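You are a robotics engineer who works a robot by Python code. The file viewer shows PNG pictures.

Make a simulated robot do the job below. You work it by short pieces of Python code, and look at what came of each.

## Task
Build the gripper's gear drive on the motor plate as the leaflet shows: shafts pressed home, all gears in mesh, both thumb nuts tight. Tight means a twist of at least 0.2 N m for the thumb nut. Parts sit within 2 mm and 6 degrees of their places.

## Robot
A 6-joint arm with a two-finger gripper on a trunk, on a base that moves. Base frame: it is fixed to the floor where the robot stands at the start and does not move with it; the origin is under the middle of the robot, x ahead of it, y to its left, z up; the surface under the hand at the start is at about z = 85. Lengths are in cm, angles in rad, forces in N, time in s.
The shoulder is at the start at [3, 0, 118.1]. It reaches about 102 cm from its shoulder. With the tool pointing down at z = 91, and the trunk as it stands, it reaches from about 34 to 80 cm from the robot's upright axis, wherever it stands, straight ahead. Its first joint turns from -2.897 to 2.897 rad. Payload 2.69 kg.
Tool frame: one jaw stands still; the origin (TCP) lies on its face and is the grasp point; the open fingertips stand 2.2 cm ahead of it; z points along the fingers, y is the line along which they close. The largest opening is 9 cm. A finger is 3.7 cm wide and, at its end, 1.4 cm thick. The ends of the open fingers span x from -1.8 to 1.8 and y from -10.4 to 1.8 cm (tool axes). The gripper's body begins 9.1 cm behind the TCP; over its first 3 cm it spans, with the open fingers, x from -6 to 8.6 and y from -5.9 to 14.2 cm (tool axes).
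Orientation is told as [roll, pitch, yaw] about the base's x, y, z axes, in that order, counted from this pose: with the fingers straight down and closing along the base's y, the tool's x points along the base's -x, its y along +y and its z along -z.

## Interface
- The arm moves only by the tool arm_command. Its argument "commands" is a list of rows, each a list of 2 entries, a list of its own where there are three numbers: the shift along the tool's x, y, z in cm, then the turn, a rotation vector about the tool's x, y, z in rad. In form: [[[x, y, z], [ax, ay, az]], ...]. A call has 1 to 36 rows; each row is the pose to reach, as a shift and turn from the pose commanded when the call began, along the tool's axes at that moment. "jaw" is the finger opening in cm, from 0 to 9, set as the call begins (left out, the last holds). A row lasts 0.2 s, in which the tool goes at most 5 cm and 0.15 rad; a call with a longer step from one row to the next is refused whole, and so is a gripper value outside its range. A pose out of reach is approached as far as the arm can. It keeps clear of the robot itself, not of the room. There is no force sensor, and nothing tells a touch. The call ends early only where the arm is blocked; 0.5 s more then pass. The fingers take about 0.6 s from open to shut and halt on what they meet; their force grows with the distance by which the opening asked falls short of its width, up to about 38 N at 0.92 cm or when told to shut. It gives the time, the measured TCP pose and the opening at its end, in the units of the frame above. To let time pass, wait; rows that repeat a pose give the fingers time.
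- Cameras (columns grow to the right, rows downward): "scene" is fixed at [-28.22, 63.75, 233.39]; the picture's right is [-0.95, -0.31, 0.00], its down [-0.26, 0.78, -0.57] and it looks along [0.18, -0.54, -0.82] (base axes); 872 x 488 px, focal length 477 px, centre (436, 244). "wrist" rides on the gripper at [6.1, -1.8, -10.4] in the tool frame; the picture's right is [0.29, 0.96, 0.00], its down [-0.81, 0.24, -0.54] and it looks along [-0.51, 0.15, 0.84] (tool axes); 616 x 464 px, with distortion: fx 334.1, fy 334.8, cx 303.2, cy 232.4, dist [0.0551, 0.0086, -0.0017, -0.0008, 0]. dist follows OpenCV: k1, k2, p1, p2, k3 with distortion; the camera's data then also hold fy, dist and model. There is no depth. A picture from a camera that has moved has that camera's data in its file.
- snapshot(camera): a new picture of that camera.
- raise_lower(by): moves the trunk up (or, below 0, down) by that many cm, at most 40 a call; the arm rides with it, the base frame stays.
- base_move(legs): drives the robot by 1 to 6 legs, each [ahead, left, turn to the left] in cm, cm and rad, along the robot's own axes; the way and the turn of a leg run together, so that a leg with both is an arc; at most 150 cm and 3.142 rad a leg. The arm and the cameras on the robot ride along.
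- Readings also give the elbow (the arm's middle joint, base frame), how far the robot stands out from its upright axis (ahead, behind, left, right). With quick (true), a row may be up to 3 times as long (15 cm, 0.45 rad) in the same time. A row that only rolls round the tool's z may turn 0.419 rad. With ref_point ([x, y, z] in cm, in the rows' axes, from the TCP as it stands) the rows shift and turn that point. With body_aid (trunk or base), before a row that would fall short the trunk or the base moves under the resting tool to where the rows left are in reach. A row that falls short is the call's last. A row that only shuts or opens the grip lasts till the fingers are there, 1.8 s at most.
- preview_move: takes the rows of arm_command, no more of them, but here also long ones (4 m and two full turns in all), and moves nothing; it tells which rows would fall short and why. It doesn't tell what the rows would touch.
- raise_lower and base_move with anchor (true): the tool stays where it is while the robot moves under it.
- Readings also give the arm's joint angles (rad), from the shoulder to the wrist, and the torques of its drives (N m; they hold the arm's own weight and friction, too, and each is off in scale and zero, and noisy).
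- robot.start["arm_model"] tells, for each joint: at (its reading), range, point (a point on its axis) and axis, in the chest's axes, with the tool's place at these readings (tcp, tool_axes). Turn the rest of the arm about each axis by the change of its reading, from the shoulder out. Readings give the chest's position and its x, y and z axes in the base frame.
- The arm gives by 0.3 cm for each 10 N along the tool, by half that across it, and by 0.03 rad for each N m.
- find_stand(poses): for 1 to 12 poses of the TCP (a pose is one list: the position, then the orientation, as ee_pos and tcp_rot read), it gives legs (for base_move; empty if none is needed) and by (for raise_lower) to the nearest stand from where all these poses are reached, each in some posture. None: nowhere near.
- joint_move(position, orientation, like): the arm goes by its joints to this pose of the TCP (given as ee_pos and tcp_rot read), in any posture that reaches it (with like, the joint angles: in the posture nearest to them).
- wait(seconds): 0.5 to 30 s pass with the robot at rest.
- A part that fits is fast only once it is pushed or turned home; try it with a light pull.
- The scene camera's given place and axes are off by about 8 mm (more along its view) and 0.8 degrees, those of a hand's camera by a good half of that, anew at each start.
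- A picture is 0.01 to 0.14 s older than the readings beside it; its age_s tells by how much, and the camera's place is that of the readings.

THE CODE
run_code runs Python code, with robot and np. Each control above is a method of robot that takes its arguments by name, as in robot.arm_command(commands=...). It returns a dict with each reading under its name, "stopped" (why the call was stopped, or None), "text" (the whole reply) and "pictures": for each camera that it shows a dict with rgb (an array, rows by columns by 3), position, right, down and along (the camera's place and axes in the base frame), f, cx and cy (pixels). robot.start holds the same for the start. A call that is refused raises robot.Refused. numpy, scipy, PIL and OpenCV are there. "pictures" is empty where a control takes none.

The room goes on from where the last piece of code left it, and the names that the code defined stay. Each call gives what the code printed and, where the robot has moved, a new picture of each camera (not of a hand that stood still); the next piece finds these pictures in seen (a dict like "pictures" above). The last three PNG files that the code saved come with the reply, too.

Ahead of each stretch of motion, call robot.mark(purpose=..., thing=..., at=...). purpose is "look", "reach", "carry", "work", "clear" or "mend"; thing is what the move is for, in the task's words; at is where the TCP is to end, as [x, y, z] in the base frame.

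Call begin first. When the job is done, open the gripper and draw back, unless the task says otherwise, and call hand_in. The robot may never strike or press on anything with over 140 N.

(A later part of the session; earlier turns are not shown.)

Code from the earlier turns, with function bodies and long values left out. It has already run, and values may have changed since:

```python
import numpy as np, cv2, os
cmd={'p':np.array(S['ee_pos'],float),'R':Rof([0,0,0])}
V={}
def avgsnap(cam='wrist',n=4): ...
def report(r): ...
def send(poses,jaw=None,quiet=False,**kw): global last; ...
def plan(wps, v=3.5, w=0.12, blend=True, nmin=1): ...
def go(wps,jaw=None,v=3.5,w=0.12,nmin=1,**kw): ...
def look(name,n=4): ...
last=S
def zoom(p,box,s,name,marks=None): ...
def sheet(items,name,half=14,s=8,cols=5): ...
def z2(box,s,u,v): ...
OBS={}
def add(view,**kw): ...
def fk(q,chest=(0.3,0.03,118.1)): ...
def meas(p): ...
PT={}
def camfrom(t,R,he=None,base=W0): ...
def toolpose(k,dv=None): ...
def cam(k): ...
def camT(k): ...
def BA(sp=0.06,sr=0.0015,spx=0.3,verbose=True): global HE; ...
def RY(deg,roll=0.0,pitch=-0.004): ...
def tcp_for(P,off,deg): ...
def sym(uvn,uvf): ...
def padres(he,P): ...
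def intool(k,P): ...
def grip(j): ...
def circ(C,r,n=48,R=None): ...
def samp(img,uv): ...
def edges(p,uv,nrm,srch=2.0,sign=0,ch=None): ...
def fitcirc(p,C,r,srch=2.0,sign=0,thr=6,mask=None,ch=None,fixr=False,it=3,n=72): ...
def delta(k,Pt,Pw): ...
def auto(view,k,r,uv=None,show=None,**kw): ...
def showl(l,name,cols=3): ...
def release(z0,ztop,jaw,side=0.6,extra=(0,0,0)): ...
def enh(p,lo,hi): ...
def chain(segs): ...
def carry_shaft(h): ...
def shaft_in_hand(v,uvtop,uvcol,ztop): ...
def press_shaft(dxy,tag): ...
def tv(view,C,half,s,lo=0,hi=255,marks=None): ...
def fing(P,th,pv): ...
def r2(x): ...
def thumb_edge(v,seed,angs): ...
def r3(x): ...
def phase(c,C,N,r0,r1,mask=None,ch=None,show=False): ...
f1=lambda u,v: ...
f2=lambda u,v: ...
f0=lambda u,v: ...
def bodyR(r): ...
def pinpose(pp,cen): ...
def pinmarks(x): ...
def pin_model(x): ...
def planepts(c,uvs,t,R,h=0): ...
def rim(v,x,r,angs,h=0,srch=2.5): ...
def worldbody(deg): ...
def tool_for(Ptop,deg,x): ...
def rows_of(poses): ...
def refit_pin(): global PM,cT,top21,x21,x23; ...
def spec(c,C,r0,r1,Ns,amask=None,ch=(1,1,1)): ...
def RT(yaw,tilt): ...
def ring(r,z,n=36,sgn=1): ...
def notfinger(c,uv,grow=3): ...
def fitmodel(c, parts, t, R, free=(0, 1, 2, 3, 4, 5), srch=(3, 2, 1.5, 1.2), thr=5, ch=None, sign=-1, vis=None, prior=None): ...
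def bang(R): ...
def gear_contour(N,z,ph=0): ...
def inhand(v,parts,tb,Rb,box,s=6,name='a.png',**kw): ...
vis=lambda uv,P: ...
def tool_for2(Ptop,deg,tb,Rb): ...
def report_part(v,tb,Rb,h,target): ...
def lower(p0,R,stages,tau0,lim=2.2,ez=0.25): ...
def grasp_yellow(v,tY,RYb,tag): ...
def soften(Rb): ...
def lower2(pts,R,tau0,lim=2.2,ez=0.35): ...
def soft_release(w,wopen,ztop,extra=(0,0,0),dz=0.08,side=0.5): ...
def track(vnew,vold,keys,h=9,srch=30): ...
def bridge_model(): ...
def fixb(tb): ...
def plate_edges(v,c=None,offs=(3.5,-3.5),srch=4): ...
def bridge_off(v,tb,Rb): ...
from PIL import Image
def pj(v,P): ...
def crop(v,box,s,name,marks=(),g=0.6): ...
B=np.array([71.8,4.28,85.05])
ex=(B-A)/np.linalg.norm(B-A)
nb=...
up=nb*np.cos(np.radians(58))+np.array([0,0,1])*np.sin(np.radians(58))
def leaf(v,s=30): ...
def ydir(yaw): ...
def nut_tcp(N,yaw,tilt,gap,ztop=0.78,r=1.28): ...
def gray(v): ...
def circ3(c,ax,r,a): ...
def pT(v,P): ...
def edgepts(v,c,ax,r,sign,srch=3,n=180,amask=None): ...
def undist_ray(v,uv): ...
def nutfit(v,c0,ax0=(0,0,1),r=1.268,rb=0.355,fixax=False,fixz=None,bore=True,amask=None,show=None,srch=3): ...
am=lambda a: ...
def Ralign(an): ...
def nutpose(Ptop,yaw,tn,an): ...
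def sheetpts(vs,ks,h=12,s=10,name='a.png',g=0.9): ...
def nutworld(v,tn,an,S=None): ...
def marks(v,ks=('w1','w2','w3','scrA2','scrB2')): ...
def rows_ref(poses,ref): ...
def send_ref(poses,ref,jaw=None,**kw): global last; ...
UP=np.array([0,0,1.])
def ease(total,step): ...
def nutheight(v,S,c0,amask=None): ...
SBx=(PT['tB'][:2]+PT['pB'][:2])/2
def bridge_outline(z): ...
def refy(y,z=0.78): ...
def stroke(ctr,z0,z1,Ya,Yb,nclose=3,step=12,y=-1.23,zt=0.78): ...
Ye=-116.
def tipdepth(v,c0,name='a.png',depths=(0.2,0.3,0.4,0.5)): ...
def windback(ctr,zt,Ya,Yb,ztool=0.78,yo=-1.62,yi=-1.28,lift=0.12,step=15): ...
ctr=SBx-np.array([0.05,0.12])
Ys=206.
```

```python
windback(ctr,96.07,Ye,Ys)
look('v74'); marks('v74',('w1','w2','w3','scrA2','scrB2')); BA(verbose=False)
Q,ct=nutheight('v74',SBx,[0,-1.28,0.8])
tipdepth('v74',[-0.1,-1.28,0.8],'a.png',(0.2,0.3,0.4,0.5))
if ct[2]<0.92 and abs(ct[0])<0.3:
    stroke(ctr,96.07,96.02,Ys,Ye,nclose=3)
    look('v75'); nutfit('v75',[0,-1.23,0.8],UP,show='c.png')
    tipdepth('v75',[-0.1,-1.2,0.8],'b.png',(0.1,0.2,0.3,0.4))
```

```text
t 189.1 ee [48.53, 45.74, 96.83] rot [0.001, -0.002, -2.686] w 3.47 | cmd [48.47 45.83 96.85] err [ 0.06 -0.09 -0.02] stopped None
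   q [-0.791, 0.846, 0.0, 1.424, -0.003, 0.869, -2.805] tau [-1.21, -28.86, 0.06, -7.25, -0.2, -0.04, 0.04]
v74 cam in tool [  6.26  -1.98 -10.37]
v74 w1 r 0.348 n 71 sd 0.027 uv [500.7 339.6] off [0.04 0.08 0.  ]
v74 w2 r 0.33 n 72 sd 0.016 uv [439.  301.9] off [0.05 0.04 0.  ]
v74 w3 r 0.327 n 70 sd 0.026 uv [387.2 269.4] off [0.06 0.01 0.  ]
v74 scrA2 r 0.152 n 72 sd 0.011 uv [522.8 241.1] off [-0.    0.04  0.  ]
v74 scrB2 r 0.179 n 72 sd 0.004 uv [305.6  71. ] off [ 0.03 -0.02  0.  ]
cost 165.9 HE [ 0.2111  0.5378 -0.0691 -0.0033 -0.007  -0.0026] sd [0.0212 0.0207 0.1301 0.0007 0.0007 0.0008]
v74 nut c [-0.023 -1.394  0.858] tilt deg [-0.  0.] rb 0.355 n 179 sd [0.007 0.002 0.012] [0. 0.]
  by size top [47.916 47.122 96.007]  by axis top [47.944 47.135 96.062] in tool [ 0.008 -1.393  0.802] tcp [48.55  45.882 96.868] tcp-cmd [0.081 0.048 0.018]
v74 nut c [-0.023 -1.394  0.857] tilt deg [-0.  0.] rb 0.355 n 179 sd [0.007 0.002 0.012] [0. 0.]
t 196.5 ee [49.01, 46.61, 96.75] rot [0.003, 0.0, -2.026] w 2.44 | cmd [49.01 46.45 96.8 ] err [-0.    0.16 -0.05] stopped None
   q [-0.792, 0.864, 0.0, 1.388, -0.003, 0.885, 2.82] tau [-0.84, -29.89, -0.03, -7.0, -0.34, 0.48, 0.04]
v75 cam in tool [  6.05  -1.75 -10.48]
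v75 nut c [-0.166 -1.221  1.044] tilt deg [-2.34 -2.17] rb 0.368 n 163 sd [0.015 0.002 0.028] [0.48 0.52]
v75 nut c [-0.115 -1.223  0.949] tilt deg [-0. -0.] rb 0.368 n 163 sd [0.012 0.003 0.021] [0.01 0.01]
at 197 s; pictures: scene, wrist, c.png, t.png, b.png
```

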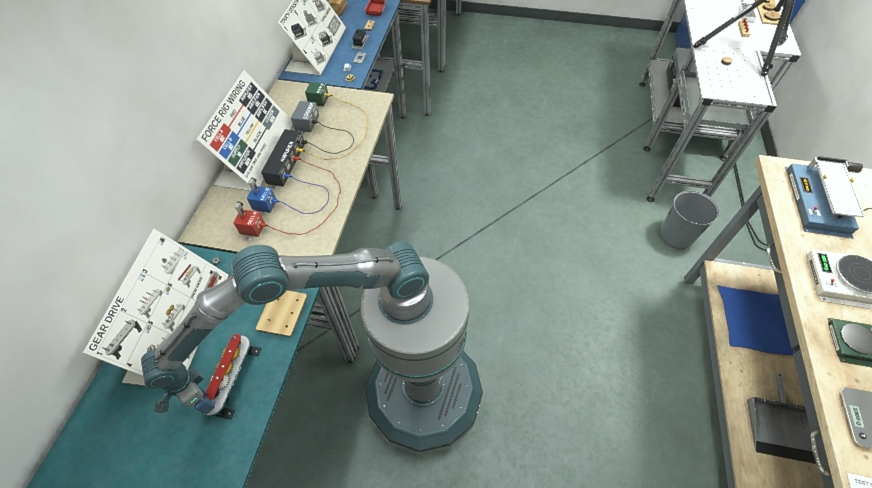

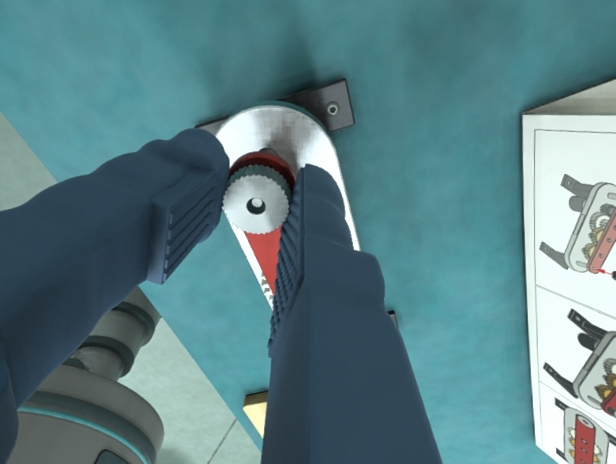

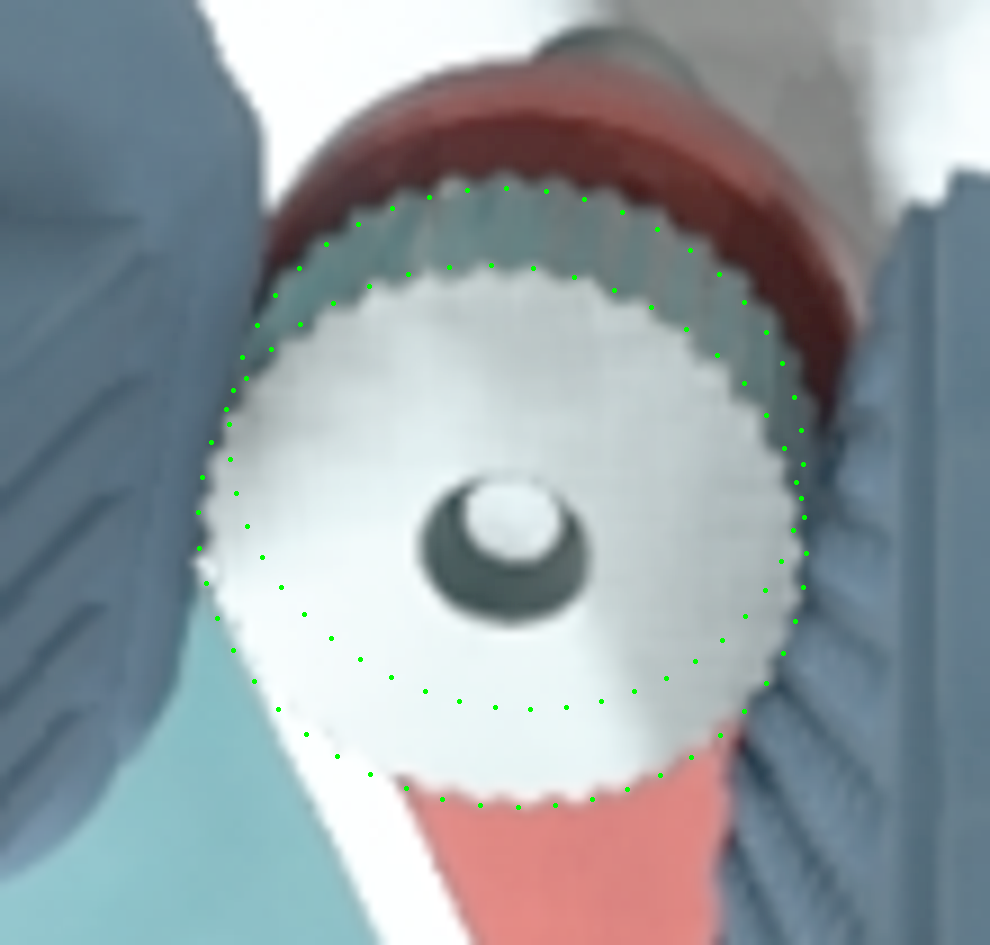

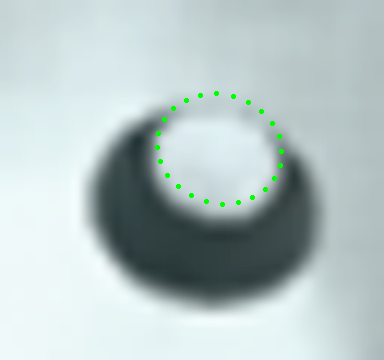

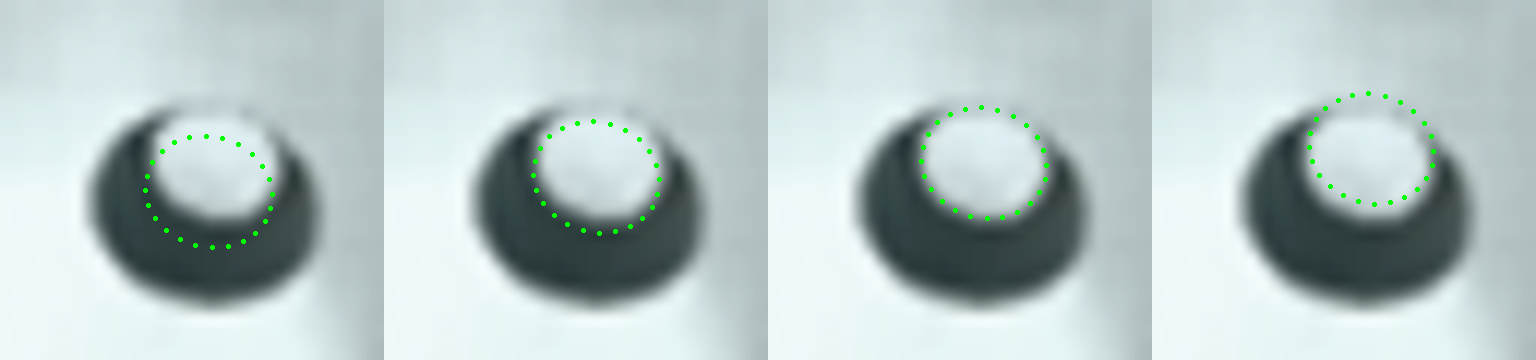

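```python
windback(ctr,96.00,Ye,Ys,lift=0.15)
look('v76'); marks('v76',('w1','w2','w3','scrA2','scrB2')); BA(verbose=False)
Q,ct=nutheight('v76',SBx,[0,-1.28,0.8])
Yc=Ys
def tighten(ctr,z0,z1,Ya,Yend,chunk,nclose=3,lim=0.25,step=10):
    Y=Ya; log=[]
    while Y>Yend+1:
        Yn=max(Yend,Y-chunk)
        za=z0+(z1-z0)*(Ya-Y)/(Ya-Yend); zb=z0+(z1-z0)*(Ya-Yn)/(Ya-Yend)
        r=stroke(ctr,za,zb,Y,Yn,nclose=nclose if Y==Ya else 0,step=step); Y=Yn
        lag=(np.degrees(r['tcp_rot'][2])-Y+180)%360-180
        log.append((Y,r['joint torques'][-1],round(lag,2)))
        if abs(r['joint torques'][-1])>lim or r['stopped']: break
    print(log); return Y
if ct[2]<0.92 and abs(ct[0])<0.3:
    Yc=tighten(ctr,96.00,95.98,Ys,Ye,81,lim=0.18)
    look('v77'); nutfit('v77',[0,-1.23,0.8],UP,show='c.png')
    tipdepth('v77',[-0.1,-1.2,0.8],'b.png',(0.1,0.2,0.3,0.4))
```

```text
t 202.6 ee [48.48, 45.89, 96.73] rot [0.003, -0.004, -2.683] w 3.37 | cmd [48.47 45.83 96.78] err [ 0.01  0.06 -0.05] stopped None
   q [-0.789, 0.85, 0.0, 1.419, 0.0, 0.874, -2.81] tau [-1.48, -28.93, 0.05, -7.4, -0.14, 0.03, 0.05]
v76 cam in tool [  6.09  -1.79 -10.39]
v76 w1 r 0.332 n 72 sd 0.02 uv [501.2 341.5] off [-0.08  0.05  0.  ]
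v76 w2 r 0.334 n 72 sd 0.014 uv [439.7 303.5] off [-0.06  0.04  0.  ]
v76 w3 r 0.319 n 72 sd 0.016 uv [387.4 271.2] off [-0.08  0.02  0.  ]
v76 scrA2 r 0.153 n 72 sd 0.011 uv [523.9 241.7] off [-0.08  0.06  0.  ]
v76 scrB2 r 0.175 n 72 sd 0.006 uv [306.5  70.6] off [-0.07 -0.    0.  ]
cost 167.4 HE [ 0.2115  0.5408 -0.093  -0.0033 -0.007  -0.0027] sd [0.0211 0.0204 0.1284 0.0007 0.0007 0.0008]
v76 nut c [-0.04  -1.37   0.865] tilt deg [-0.  0.] rb 0.359 n 180 sd [0.007 0.002 0.012] [0. 0.]
  by size top [47.895 47.102 95.888]  by axis top [47.947 47.127 95.99 ] in tool [ 0.018 -1.369  0.762] tcp [48.541 45.895 96.755] tcp-cmd [ 0.072  0.061 -0.025]
t 206.0 ee [47.03, 46.42, 96.81] rot [0.007, 0.001, 2.184] w 2.43 | cmd [46.9  46.28 96.77] err [0.13 0.14 0.04] stopped None
   q [-0.813, 0.833, 0.0, 1.454, 0.0, 0.857, -1.372] tau [3.26, -30.76, 0.07, -7.64, -0.96, 0.26, 0.09]
t 208.4 ee [47.25, 47.99, 96.62] rot [0.006, -0.005, 0.769] w 2.43 | cmd [47.05 47.87 96.77] err [ 0.2   0.12 -0.15] stopped None
   q [-0.826, 0.855, 0.0, 1.407, 0.007, 0.869, 0.051] tau [1.44, -28.74, 0.13, -6.41, -0.61, 1.21, 0.04]
t 210.7 ee [48.73, 48.07, 96.72] rot [0.003, -0.002, -0.649] w 2.43 | cmd [48.65 47.97 96.76] err [ 0.08  0.1  -0.04] stopped None
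   q [-0.812, 0.883, 0.0, 1.353, -0.002, 0.899, 1.461] tau [0.99, -29.57, 0.09, -7.8, -0.82, 0.53, -0.04]
t 212.9 ee [49.04, 46.55, 96.74] rot [0.004, 0.002, -2.025] w 2.43 | cmd [49.01 46.45 96.76] err [ 0.03  0.1  -0.02] stopped None
   q [-0.792, 0.864, 0.0, 1.391, -0.003, 0.88, 2.819] tau [-0.43, -29.48, 0.04, -7.56, -0.16, 0.59, -0.02]
[(125.0, 0.09, np.float64(0.13)), (44.0, 0.04, np.float64(0.06)), (-37.0, -0.04, np.float64(-0.18)), (-116.0, -0.02, np.float64(-0.02))]
v77 cam in tool [  6.23  -1.8  -10.35]
v77 nut c [-0.093 -1.22   0.935] tilt deg [-2.39 -3.58] rb 0.365 n 163 sd [0.018 0.003 0.034] [0.54 0.66]
v77 nut c [-0.057 -1.221  0.873] tilt deg [-0. -0.] rb 0.366 n 160 sd [0.013 0.003 0.023] [0.01 0.01]
at 213 s; pictures: scene, wrist, c.png, t.png, b.png
```

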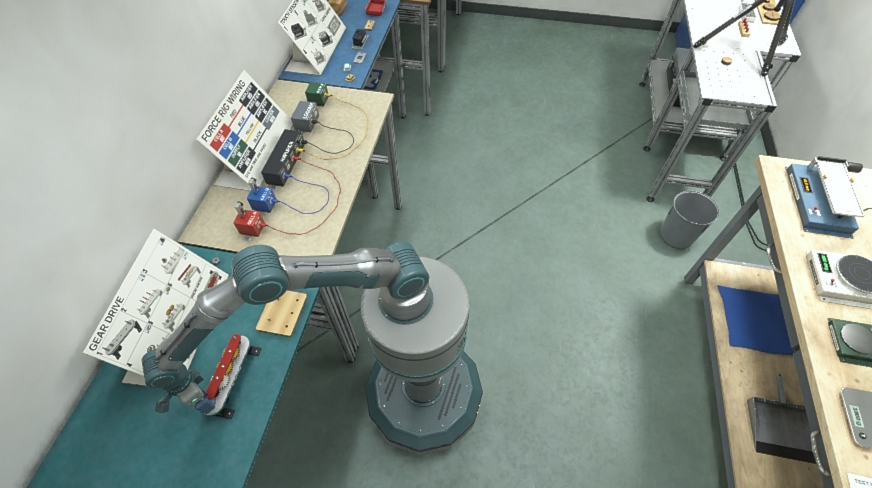

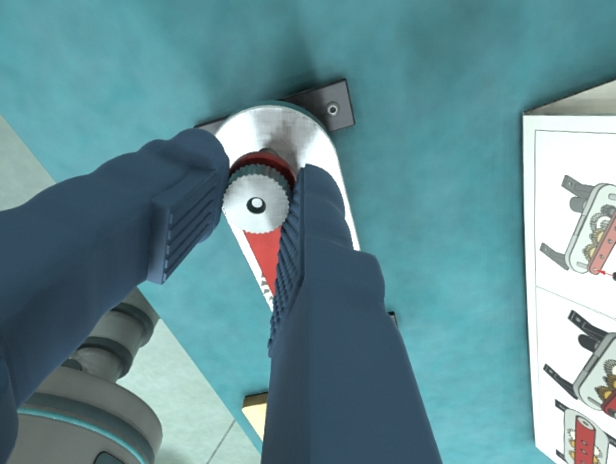

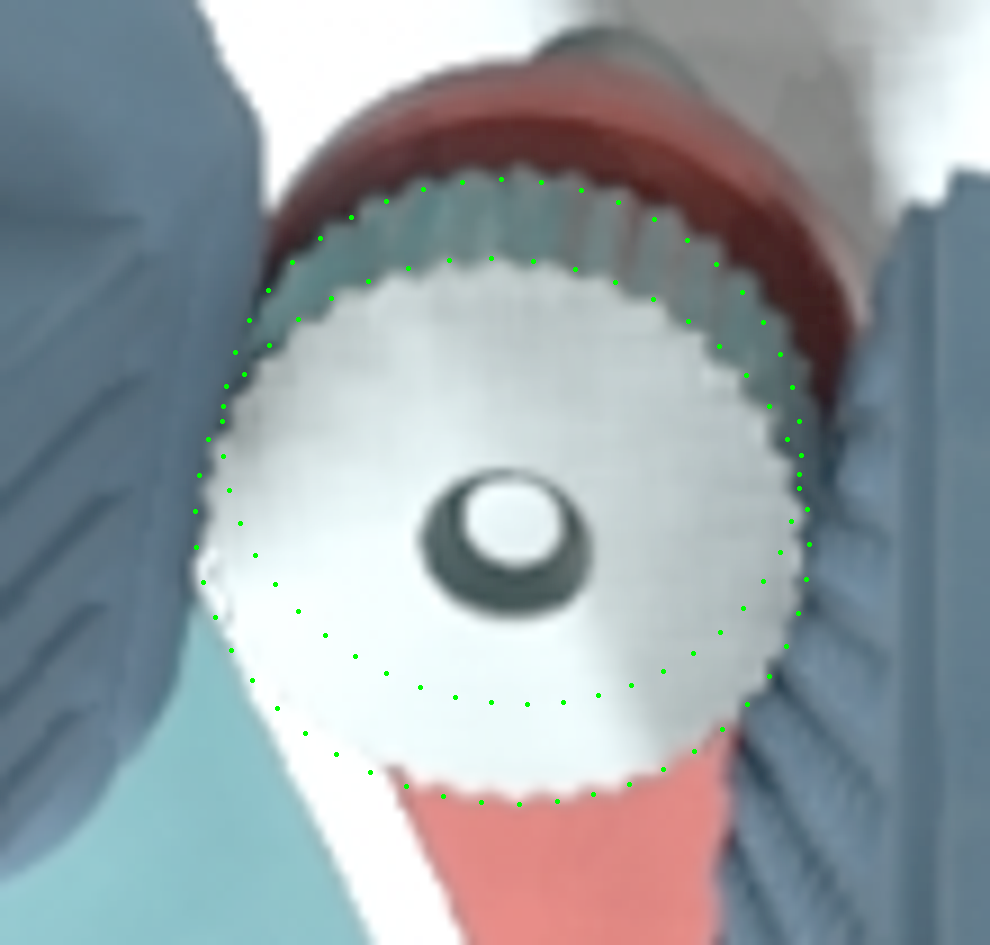

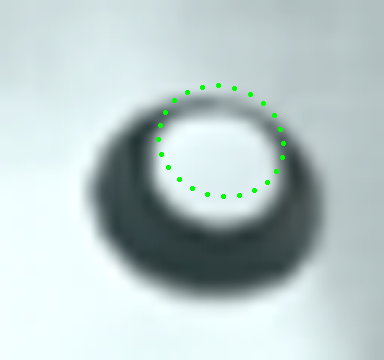

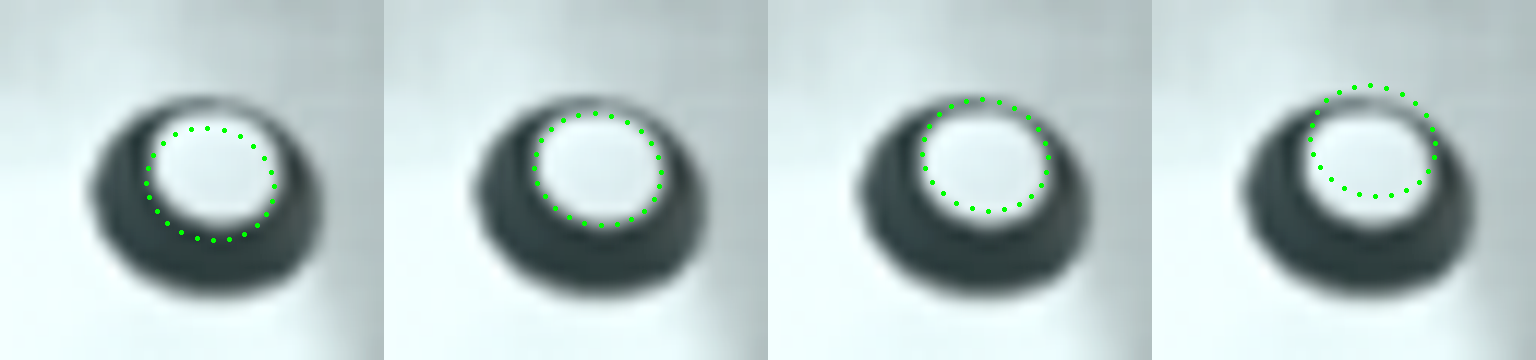

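```python
ctr=SBx-np.array([0.06,0.10])
windback(ctr,95.96,Ye,Ys,lift=0.18)
look('v78'); marks('v78',('w1','w2','w3','scrA2','scrB2')); BA(verbose=False)
Q,ct=nutheight('v78',SBx,[0,-1.28,0.8])
if ct[2]<0.95 and abs(ct[0])<0.3:
    Yc=tighten(ctr,95.96,95.94,Ys,Ye,65,lim=0.18)
    look('v79'); nutfit('v79',[0,-1.23,0.8],UP,show='c.png')
    tipdepth('v79',[-0.1,-1.2,0.8],'b.png',(0.0,0.1,0.2,0.3))
```

```text
t 218.7 ee [48.56, 45.89, 96.86] rot [0.003, -0.005, -2.68] w 3.38 | cmd [48.46 45.85 96.74] err [0.1  0.04 0.12] stopped None
   q [-0.791, 0.85, 0.0, 1.417, -0.002, 0.876, -2.812] tau [-1.32, -28.98, 0.03, -7.19, -0.2, 0.09, 0.03]
v78 cam in tool [  6.19  -1.96 -10.43]
v78 w1 r 0.338 n 72 sd 0.025 uv [500.8 341.6] off [-0.01 -0.1   0.  ]
v78 w2 r 0.336 n 72 sd 0.015 uv [439.8 303.8] off [ 0.   -0.08  0.  ]
v78 w3 r 0.324 n 72 sd 0.017 uv [387.9 271.5] off [-0.02 -0.05  0.  ]
v78 scrA2 r 0.147 n 72 sd 0.011 uv [523.3 242.4] off [ 0.02 -0.07  0.  ]
v78 scrB2 r 0.178 n 72 sd 0.008 uv [307.5  71.4] off [ 0.02 -0.    0.  ]
cost 168.4 HE [ 0.2118  0.5411 -0.0882 -0.0033 -0.007  -0.0027] sd [0.0211 0.0202 0.1263 0.0007 0.0007 0.0008]
v78 nut c [-0.042 -1.302  0.961] tilt deg [-0.  0.] rb 0.357 n 179 sd [0.007 0.002 0.012] [0. 0.]
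  by size top [47.926 47.124 95.85 ]  by axis top [47.944 47.133 95.887] in tool [-0.021 -1.302  0.924] tcp [48.547 45.982 96.814] tcp-cmd [0.087 0.127 0.074]
t 221.7 ee [47.24, 46.12, 96.97] rot [0.005, -0.001, 2.465] w 2.47 | cmd [47.12 46.05 96.74] err [0.12 0.07 0.23] stopped None
   q [-0.806, 0.834, 0.0, 1.452, 0.002, 0.857, -1.658] tau [-0.01, -26.26, 0.02, -6.04, -0.37, 0.5, -0.04]
t 223.7 ee [46.74, 47.37, 96.74] rot [0.003, -0.002, 1.326] w 2.47 | cmd [46.7  47.3  96.73] err [0.04 0.07 0.01] stopped None
   q [-0.826, 0.845, 0.0, 1.428, 0.003, 0.866, -0.504] tau [-0.31, -27.09, 0.19, -6.17, -0.17, 0.52, 0.03]
t 225.6 ee [47.56, 48.3, 96.72] rot [0.005, -0.003, 0.199] w 2.47 | cmd [47.66 48.21 96.73] err [-0.1   0.09 -0.01] stopped None
   q [-0.826, 0.873, 0.0, 1.375, 0.002, 0.888, 0.625] tau [-1.61, -27.98, 0.06, -6.14, 0.05, 0.4, 0.16]
t 227.4 ee [49.02, 47.72, 96.71] rot [0.002, -0.001, -0.936] w 2.47 | cmd [48.89 47.73 96.72] err [ 0.13 -0.01 -0.01] stopped None
   q [-0.805, 0.881, 0.0, 1.353, -0.002, 0.901, 1.742] tau [-0.36, -28.99, -0.02, -6.58, -0.03, 0.74, 0.25]
[(141.0, -0.04, np.float64(0.23)), (76.0, 0.03, np.float64(-0.03)), (11.0, 0.16, np.float64(0.4)), (-54.0, 0.25, np.float64(0.37))]
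v79 cam in tool [  6.2   -1.84 -10.45]
v79 nut c [-0.06  -1.208  1.086] tilt deg [-1.   -1.27] rb 0.363 n 166 sd [0.011 0.002 0.021] [0.33 0.38]
v79 nut c [-0.025 -1.208  1.012] tilt deg [-0. -0.] rb 0.363 n 164 sd [0.009 0.002 0.016] [0.01 0.01]
at 227 s; pictures: scene, wrist, c.png, t.png, b.png
```

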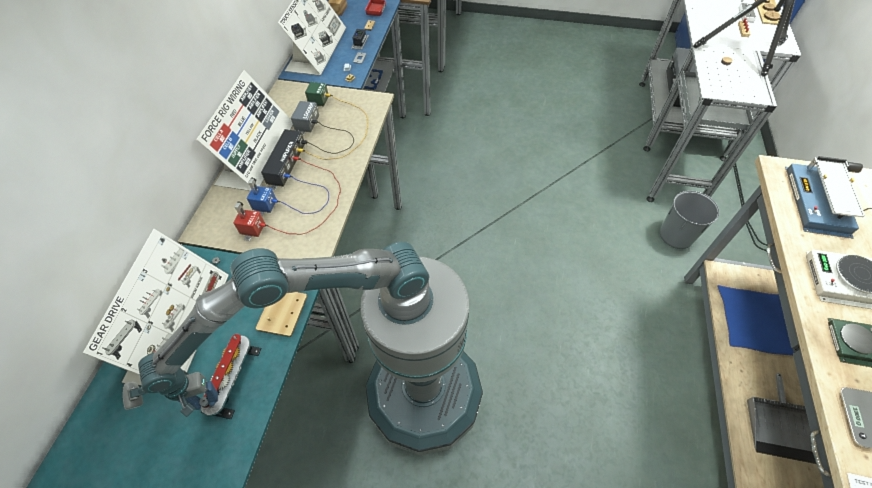

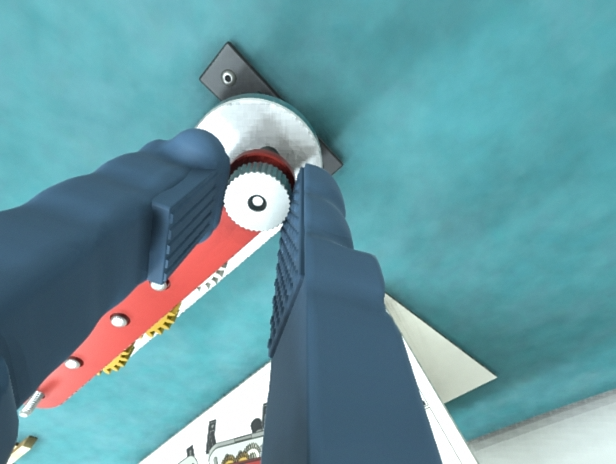

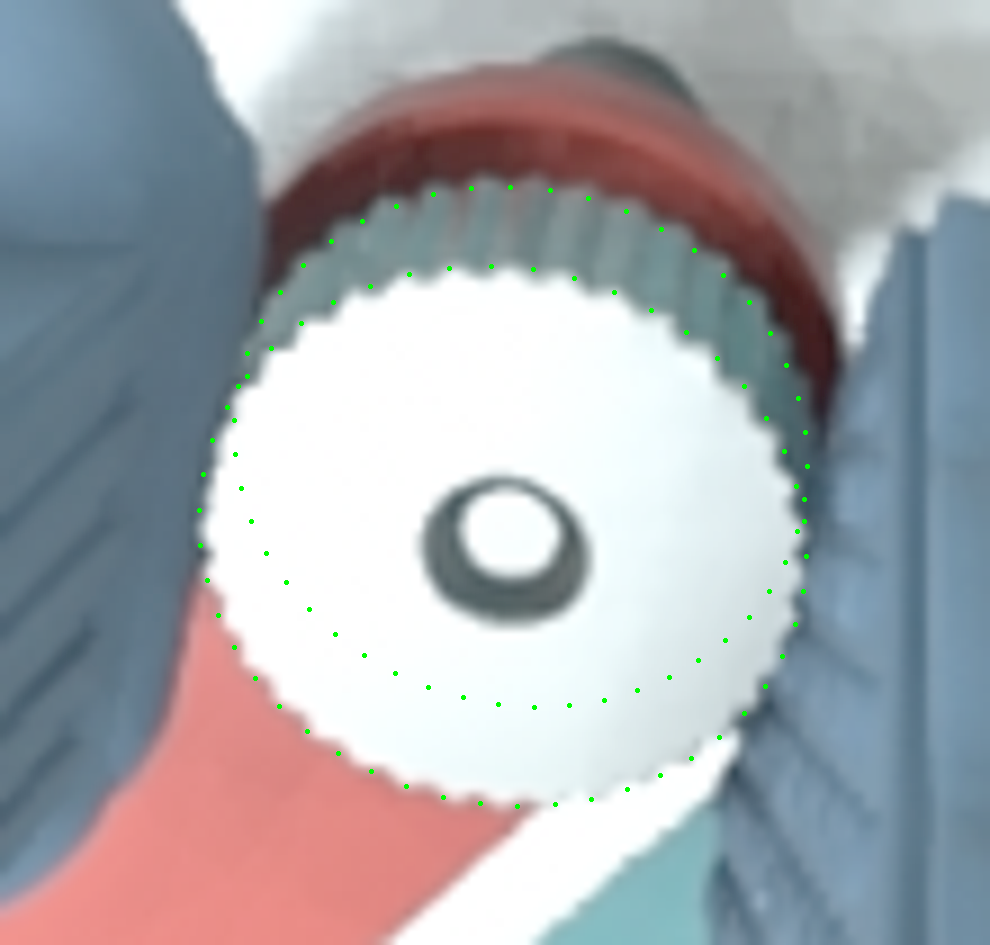

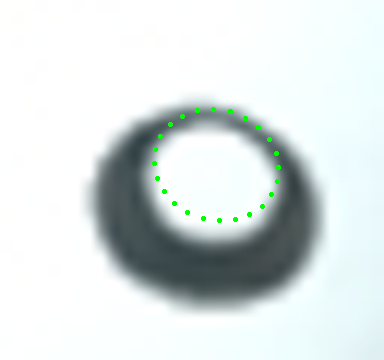

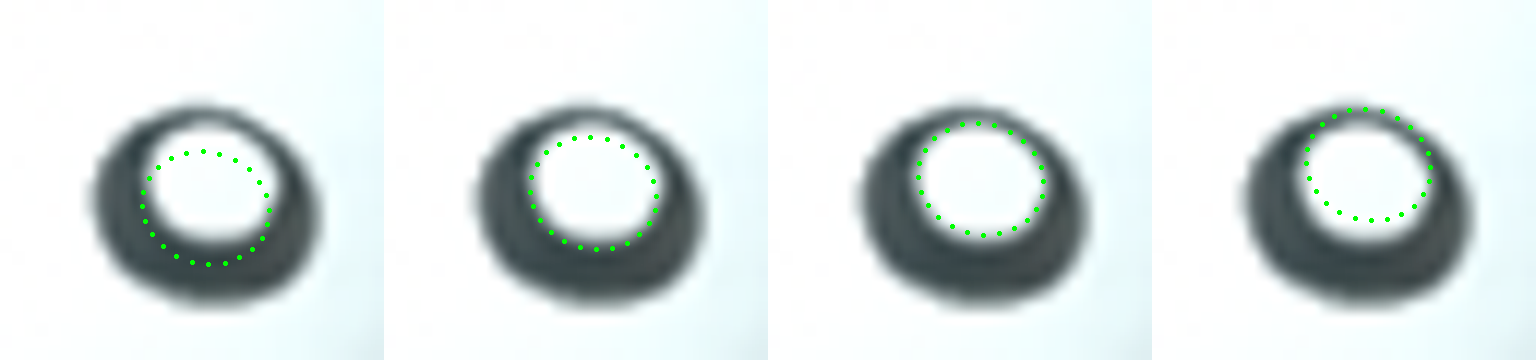

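```python
def knurl(v,c0,amask=None,verbose=True):
    c,ax=nutfit(v,c0,UP,fixax=True)
    E,aa=edgepts(v,c,ax,1.268,-1,srch=2,n=720,amask=amask); o,D=undist_ray(v,E)
    P=o+D*(((c-o)@ax)/(D@ax))[:,None]-c; r=np.hypot(P[:,0],P[:,1]); a=np.arctan2(P[:,1],P[:,0])
    ok=np.abs(r-np.median(r))<0.06; r=r[ok];a=a[ok]
    Alow=np.c_[np.ones_like(a),np.cos(a),np.sin(a),np.cos(2*a),np.sin(2*a)]
    rr=r-Alow@np.linalg.lstsq(Alow,r,rcond=None)[0]
    amp={n:2*np.mean(rr*np.exp(1j*n*a)) for n in range(24,60)}
    n=max(amp,key=lambda k:abs(amp[k])); ph=np.degrees(np.angle(amp[36]))/36
    p,R=toolpose(v); yaw=np.degrees(V[v]['rot'][2])
    print(v,'best n',n,'amp %.3f'%abs(amp[36]),'phase in tool %.2f'%(ph%10),'yaw %.2f'%yaw,'world phase %.2f'%((yaw-ph)%10))
    return ph%10,yaw
for v in ('v70','v71','v72','v73','v74','v75','v76','v77','v78','v79'): knurl(v,[-0.05,-1.27,0.9])
r=robot.snapshot(camera='wrist'); print([k for k in r], r.get('joint torques'))
```

```text
v70 nut c [-0.102 -1.274  0.798] tilt deg [-0.  0.] rb 0.348 n 180 sd [0.008 0.002 0.013] [0. 0.]
v70 best n 36 amp 0.016 phase in tool 0.18 yaw -155.10 world phase 4.72
v71 nut c [-0.158 -1.203  0.919] tilt deg [-0. -0.] rb 0.364 n 164 sd [0.01  0.002 0.018] [0.01 0.01]
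v71 best n 36 amp 0.015 phase in tool 9.40 yaw -116.31 world phase 4.29
v72 nut c [-0.128 -1.325  0.841] tilt deg [-0.  0.] rb 0.355 n 179 sd [0.008 0.002 0.013] [0. 0.]
v72 best n 36 amp 0.017 phase in tool 2.13 yaw -153.61 world phase 4.26
v73 nut c [-0.042 -1.214  0.915] tilt deg [-0. -0.] rb 0.367 n 162 sd [0.012 0.003 0.021] [0.01 0.01]
v73 best n 36 amp 0.014 phase in tool 0.89 yaw -116.02 world phase 3.09
v74 nut c [-0.022 -1.391  0.839] tilt deg [-0.  0.] rb 0.355 n 179 sd [0.007 0.002 0.012] [0. 0.]
v74 best n 36 amp 0.017 phase in tool 3.18 yaw -153.90 world phase 2.93
v75 nut c [-0.114 -1.22   0.93 ] tilt deg [-0. -0.] rb 0.368 n 163 sd [0.012 0.003 0.021] [0.01 0.01]
v75 best n 36 amp 0.013 phase in tool 2.66 yaw -116.08 world phase 1.26
v76 nut c [-0.039 -1.37   0.869] tilt deg [-0.  0.] rb 0.359 n 180 sd [0.007 0.002 0.012] [0. 0.]
v76 best n 36 amp 0.018 phase in tool 5.26 yaw -153.72 world phase 1.01
v77 nut c [-0.057 -1.221  0.878] tilt deg [-0. -0.] rb 0.366 n 160 sd [0.013 0.003 0.023] [0.01 0.01]
v77 best n 36 amp 0.014 phase in tool 5.77 yaw -116.02 world phase 8.20
v78 nut c [-0.042 -1.302  0.961] tilt deg [-0.  0.] rb 0.357 n 179 sd [0.007 0.002 0.012] [0. 0.]
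v78 best n 36 amp 0.017 phase in tool 7.89 yaw -153.55 world phase 8.55
v79 nut c [-0.031 -1.21   1.027] tilt deg [-0. -0.] rb 0.363 n 167 sd [0.009 0.002 0.016] [0. 0.]
v79 best n 36 amp 0.016 phase in tool 8.26 yaw -53.63 world phase 8.11
['stopped', 'text', 'taken', 'pictures'] None
at 227 s; pictures: none, as the robot has not moved
```

```python
stroke(ctr,95.94,95.93,-54.,-77.,nclose=0,step=8)
look('v80'); knurl('v80',[-0.05,-1.21,1.0])
print('lag',np.degrees(last['tcp_rot'][2])+77)
nutfit('v80',[0,-1.23,0.95],UP,show='c.png');
```

```text
t 228.7 ee [49.12, 47.34, 96.78] rot [0.007, 0.002, -1.34] w 2.47 | cmd [49.1  47.28 96.71] err [0.02 0.06 0.07] stopped None
   q [-0.799, 0.878, 0.0, 1.365, -0.005, 0.89, 2.143] tau [-1.81, -27.93, 0.15, -6.36, 0.08, 0.51, 0.22]
v80 cam in tool [  6.18  -1.73 -10.26]
v80 nut c [-0.005 -1.215  0.96 ] tilt deg [-0. -0.] rb 0.361 n 180 sd [0.007 0.002 0.012] [0. 0.]
v80 best n 36 amp 0.019 phase in tool 5.32 yaw -76.78 world phase 7.90
lag 0.22365545246968566
v80 nut c [-0.029 -1.214  1.008] tilt deg [-0.9  -0.46] rb 0.361 n 180 sd [0.011 0.002 0.02 ] [0.3  0.33]
at 229 s; pictures: scene, wrist, c.png
```

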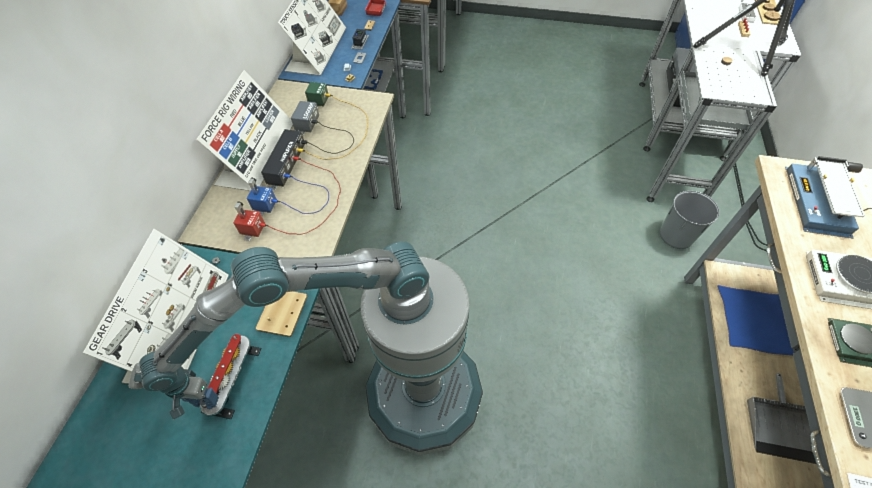

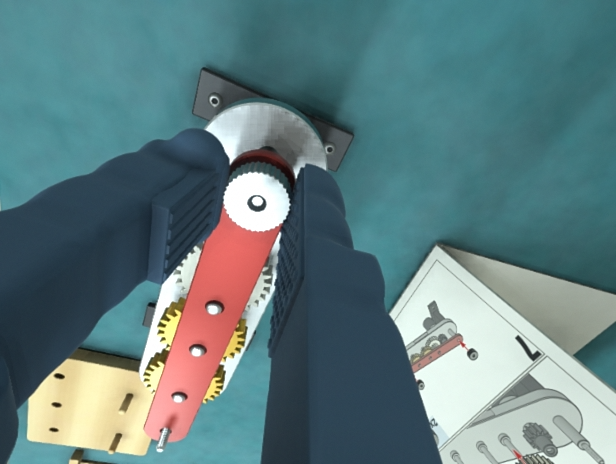

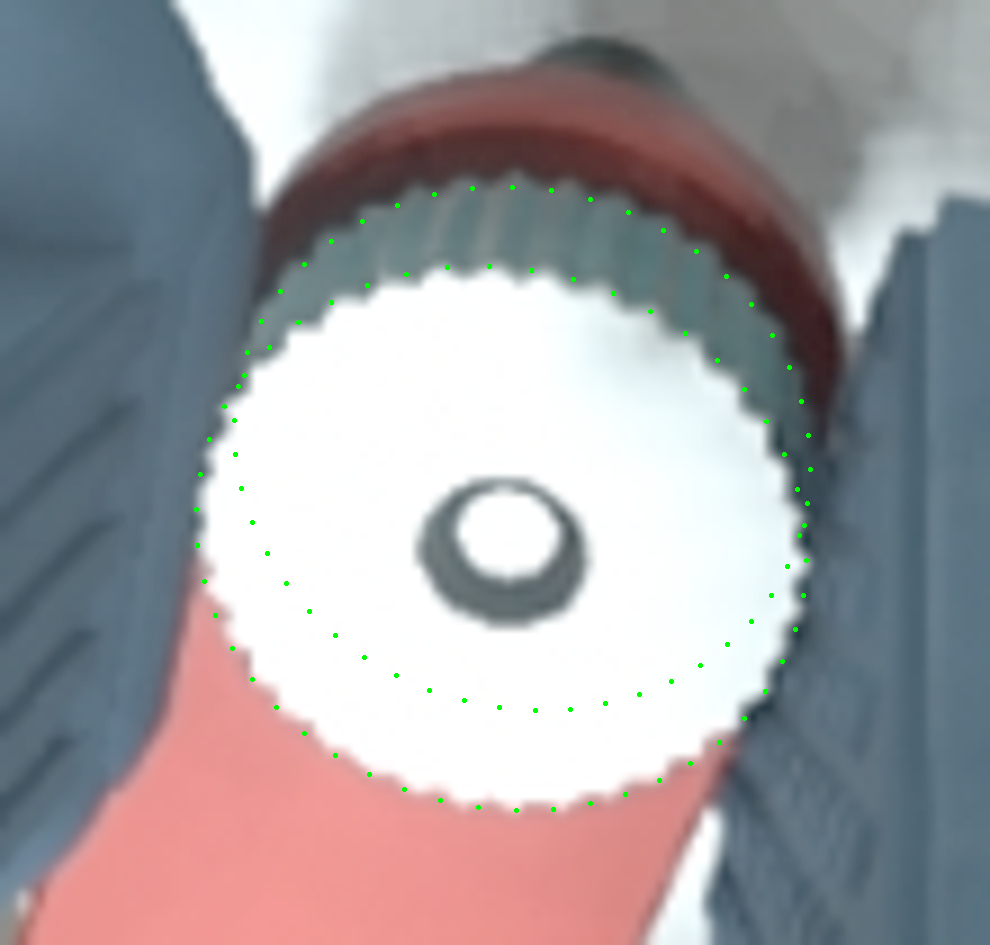

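```python
for s in (0.5,0.5,1.0):
    r=robot.wait(seconds=s); print(r['time_s'],r['joint torques'],r['tcp_rot'],r['joint angles'][-1],r['gripper_width'])
```

```text
229.2 [-1.92, -27.56, 0.16, -6.72, 0.33, 0.48, 0.03] [0.007, 0.002, -1.34] 2.145 2.47
229.7 [-2.13, -27.4, 0.01, -6.9, 0.24, 0.58, 0.13] [0.007, 0.002, -1.34] 2.145 2.47
230.7 [-2.39, -27.77, 0.17, -6.83, 0.34, 0.51, 0.02] [0.005, -0.001, -1.34] 2.145 2.47
at 231 s; pictures: scene, wrist
```

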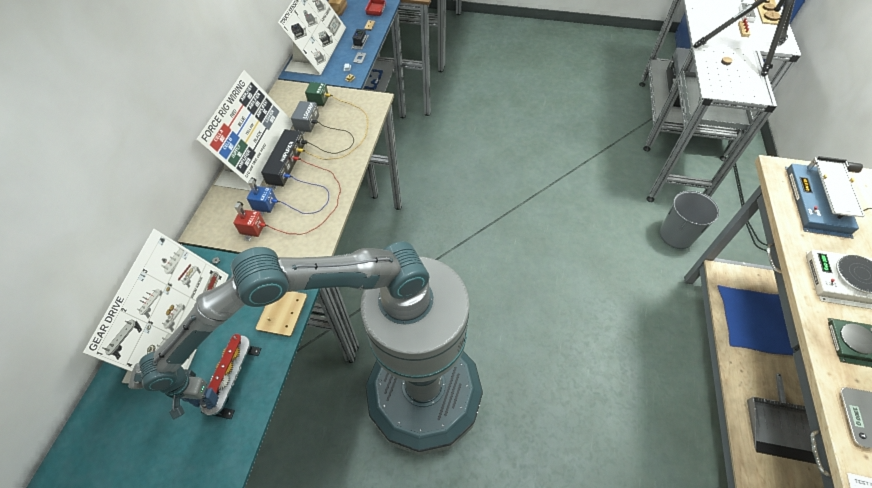

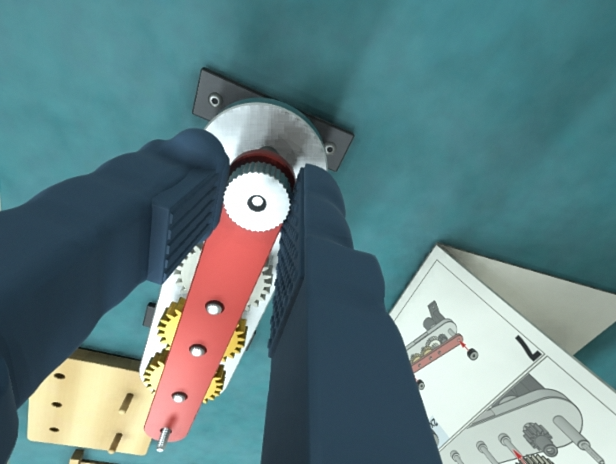

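```python
N2=PT['nut2']
vis=[]
for v in V:
    c=cam(v); d=N2-np.array(c['position'])
    if d@np.array(c['along'])<0.5*np.linalg.norm(d): continue
    uv=pj(v,N2)[0]
    if 0<uv[0]<616 and 0<uv[1]<464: vis.append((v,np.round(uv).tolist(),round(np.linalg.norm(d))))
print(vis,[k for k in OBS if k[1]=='nut2'])
s=robot.snapshot(camera='scene')['pictures']['scene']
Image.fromarray(s['rgb']).crop((120,150,340,430)).resize((880,1120),Image.LANCZOS).save('c.png')
def big(v,name): Image.fromarray(V[v]['rgb']).resize((1232,928),Image.LANCZOS).save(name)
big('v54','a.png'); big('v29','b.png')
```

```text
[('v0', [242.0, 293.0], 60), ('v24', [235.0, 446.0], 61), ('v28', [239.0, 462.0], 64), ('v54', [197.0, 408.0], 33), ('v56', [203.0, 429.0], 32), ('v68', [438.0, 459.0], 65)] [('v0', 'nut2'), ('v54', 'nut2')]
at 231 s; pictures: c.png, a.png, b.png
```

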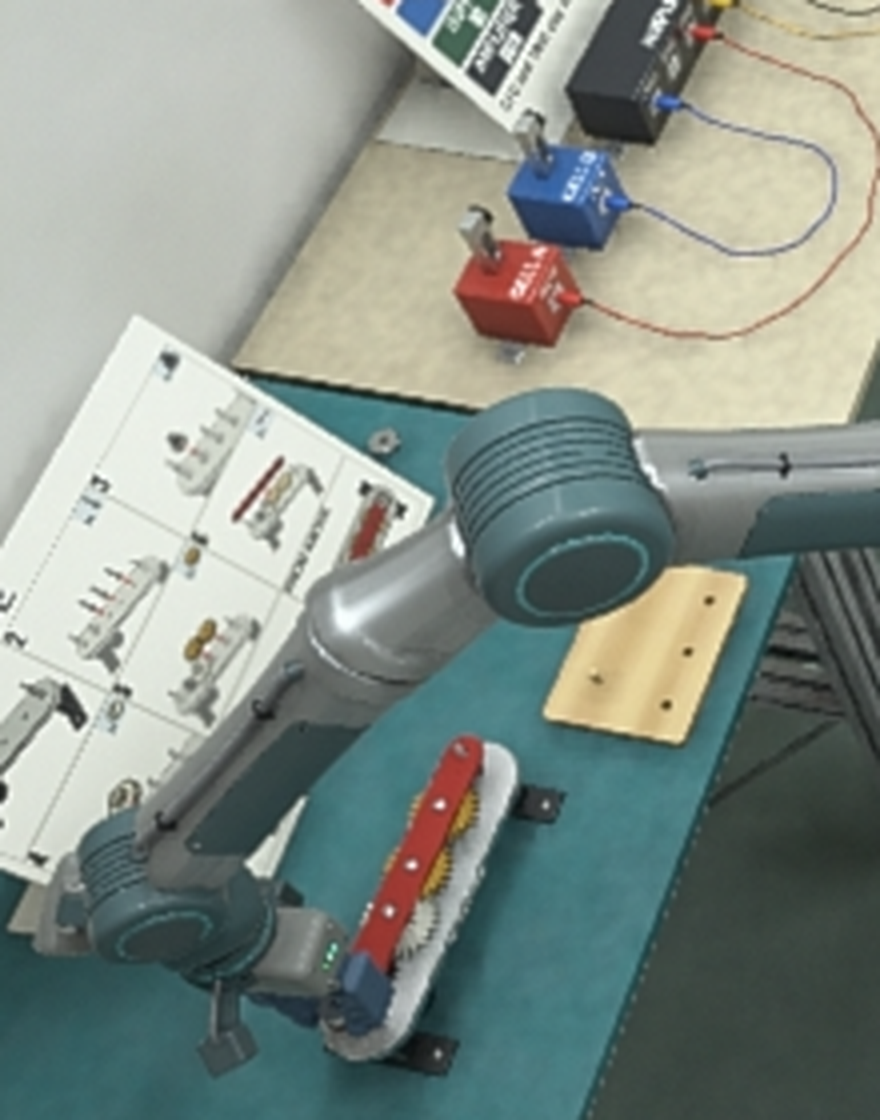

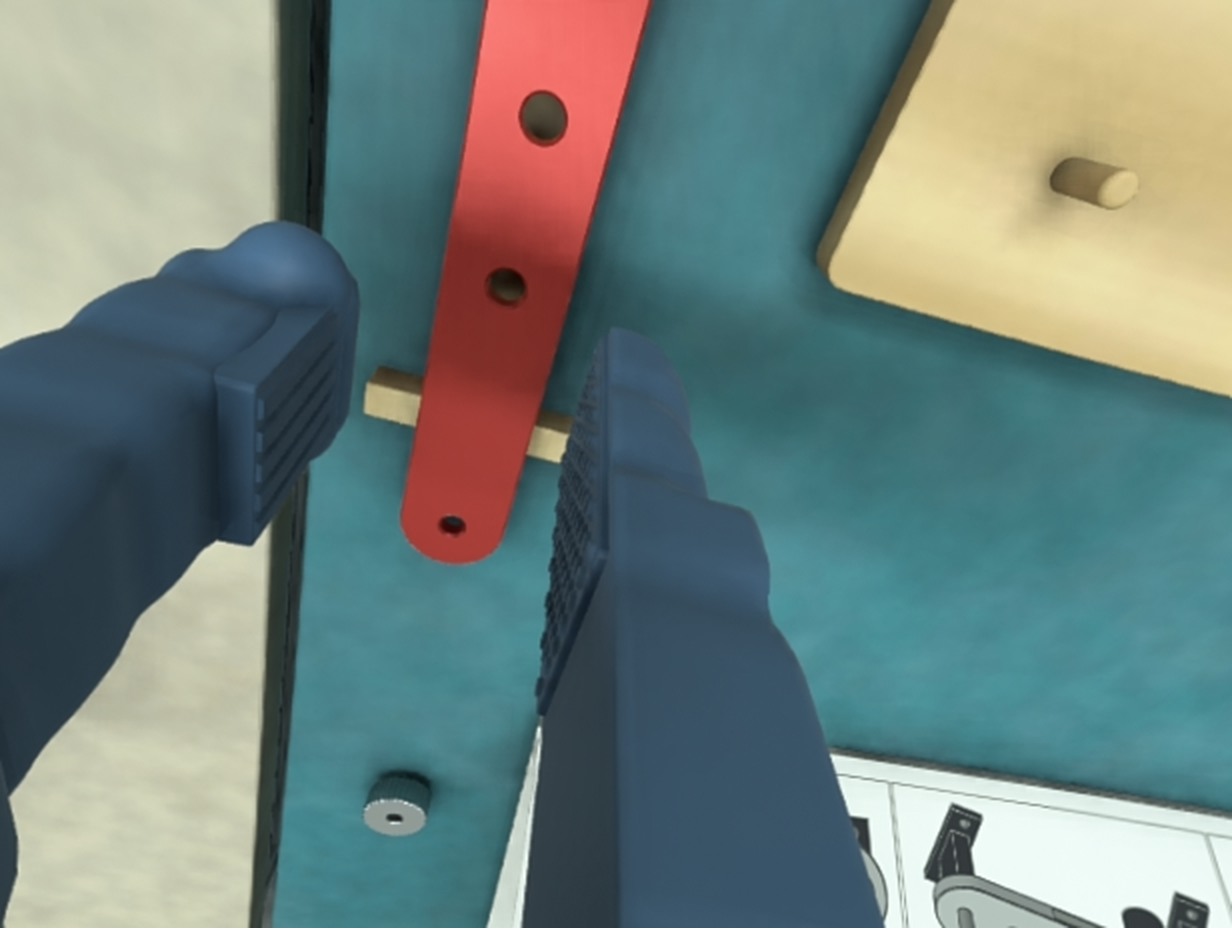

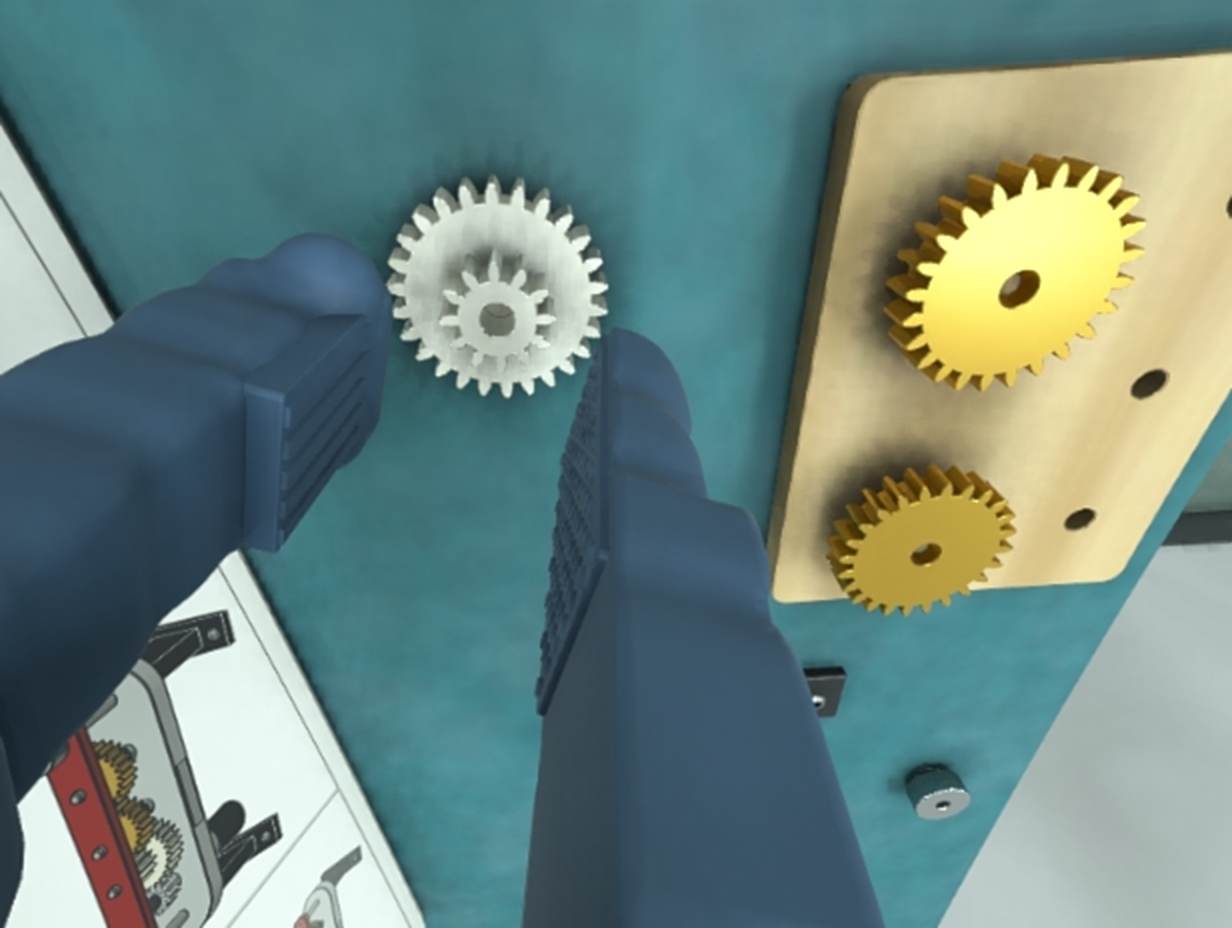

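```python
edgeR=np.array([B+up*t for t in np.arange(0,29.8,1.5)])
baseR=np.array([B+nb*t for t in np.arange(0,18,1.5)])
low=np.array([B-ex*t for t in np.arange(0,15,1.5)])
M=np.r_[edgeR,baseR,low]
crop('v54',(160,340,330,464),6,'a.png',marks=pj('v54',M),g=0.9)
crop('v0',(200,220,330,400),6,'b.png',marks=pj('v0',M),g=0.9)
def sp(P):
    d=np.atleast_2d(P)-np.array(s['position']); z=d@np.array(s['along'])
    return np.c_[s['cx']+s['f']*(d@np.array(s['right']))/z,s['cy']+s['f']*(d@np.array(s['down']))/z]
from PIL import ImageDraw
def scrop(s,box,k,name,sets,off=(0,0)):
    im=Image.fromarray(s['rgb']).crop(box).resize(((box[2]-box[0])*k,(box[3]-box[1])*k),Image.LANCZOS); d=ImageDraw.Draw(im)
    for P,col in sets:
        for u,w in sp(P)+off:
            x=(u+.5-box[0])*k;y=(w+.5-box[1])*k; d.ellipse([x-2,y-2,x+2,y+2],fill=col)
    im.save(name)
print(sp(np.array([PT['tA'],PT['w1'],PT['w3'],PT['nut2'],PT['scrA'],PT['scrB']])))
p,R=cmd['p'],cmd['R']; a=np.linspace(0,2*np.pi,36,endpoint=False)
ring1=np.c_[6*np.cos(a),6*np.sin(a),-9.1+0*a]@R.T+p; ring2=np.c_[6*np.cos(a),6*np.sin(a),-12.1+0*a]@R.T+p
axis=np.array([[0,0,-t] for t in range(0,25,3)])@R.T+p
scrop(s,(115,330,245,430),9,'c.png',[(ring1,(255,0,0)),(ring2,(255,255,0)),(axis,(0,255,0)),(np.array([PT['tA'],PT['w1'],PT['w3'],PT['scrB']]),(0,255,255))])
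```

```text
[[229.90010077 341.70041749]
 [224.72820447 356.26014178]
 [213.3754914  382.84532475]
 [210.58577494 264.19322876]
 [251.76146993 355.65307221]
 [224.36205512 419.35027477]]
at 231 s; pictures: a.png, b.png, c.png
```

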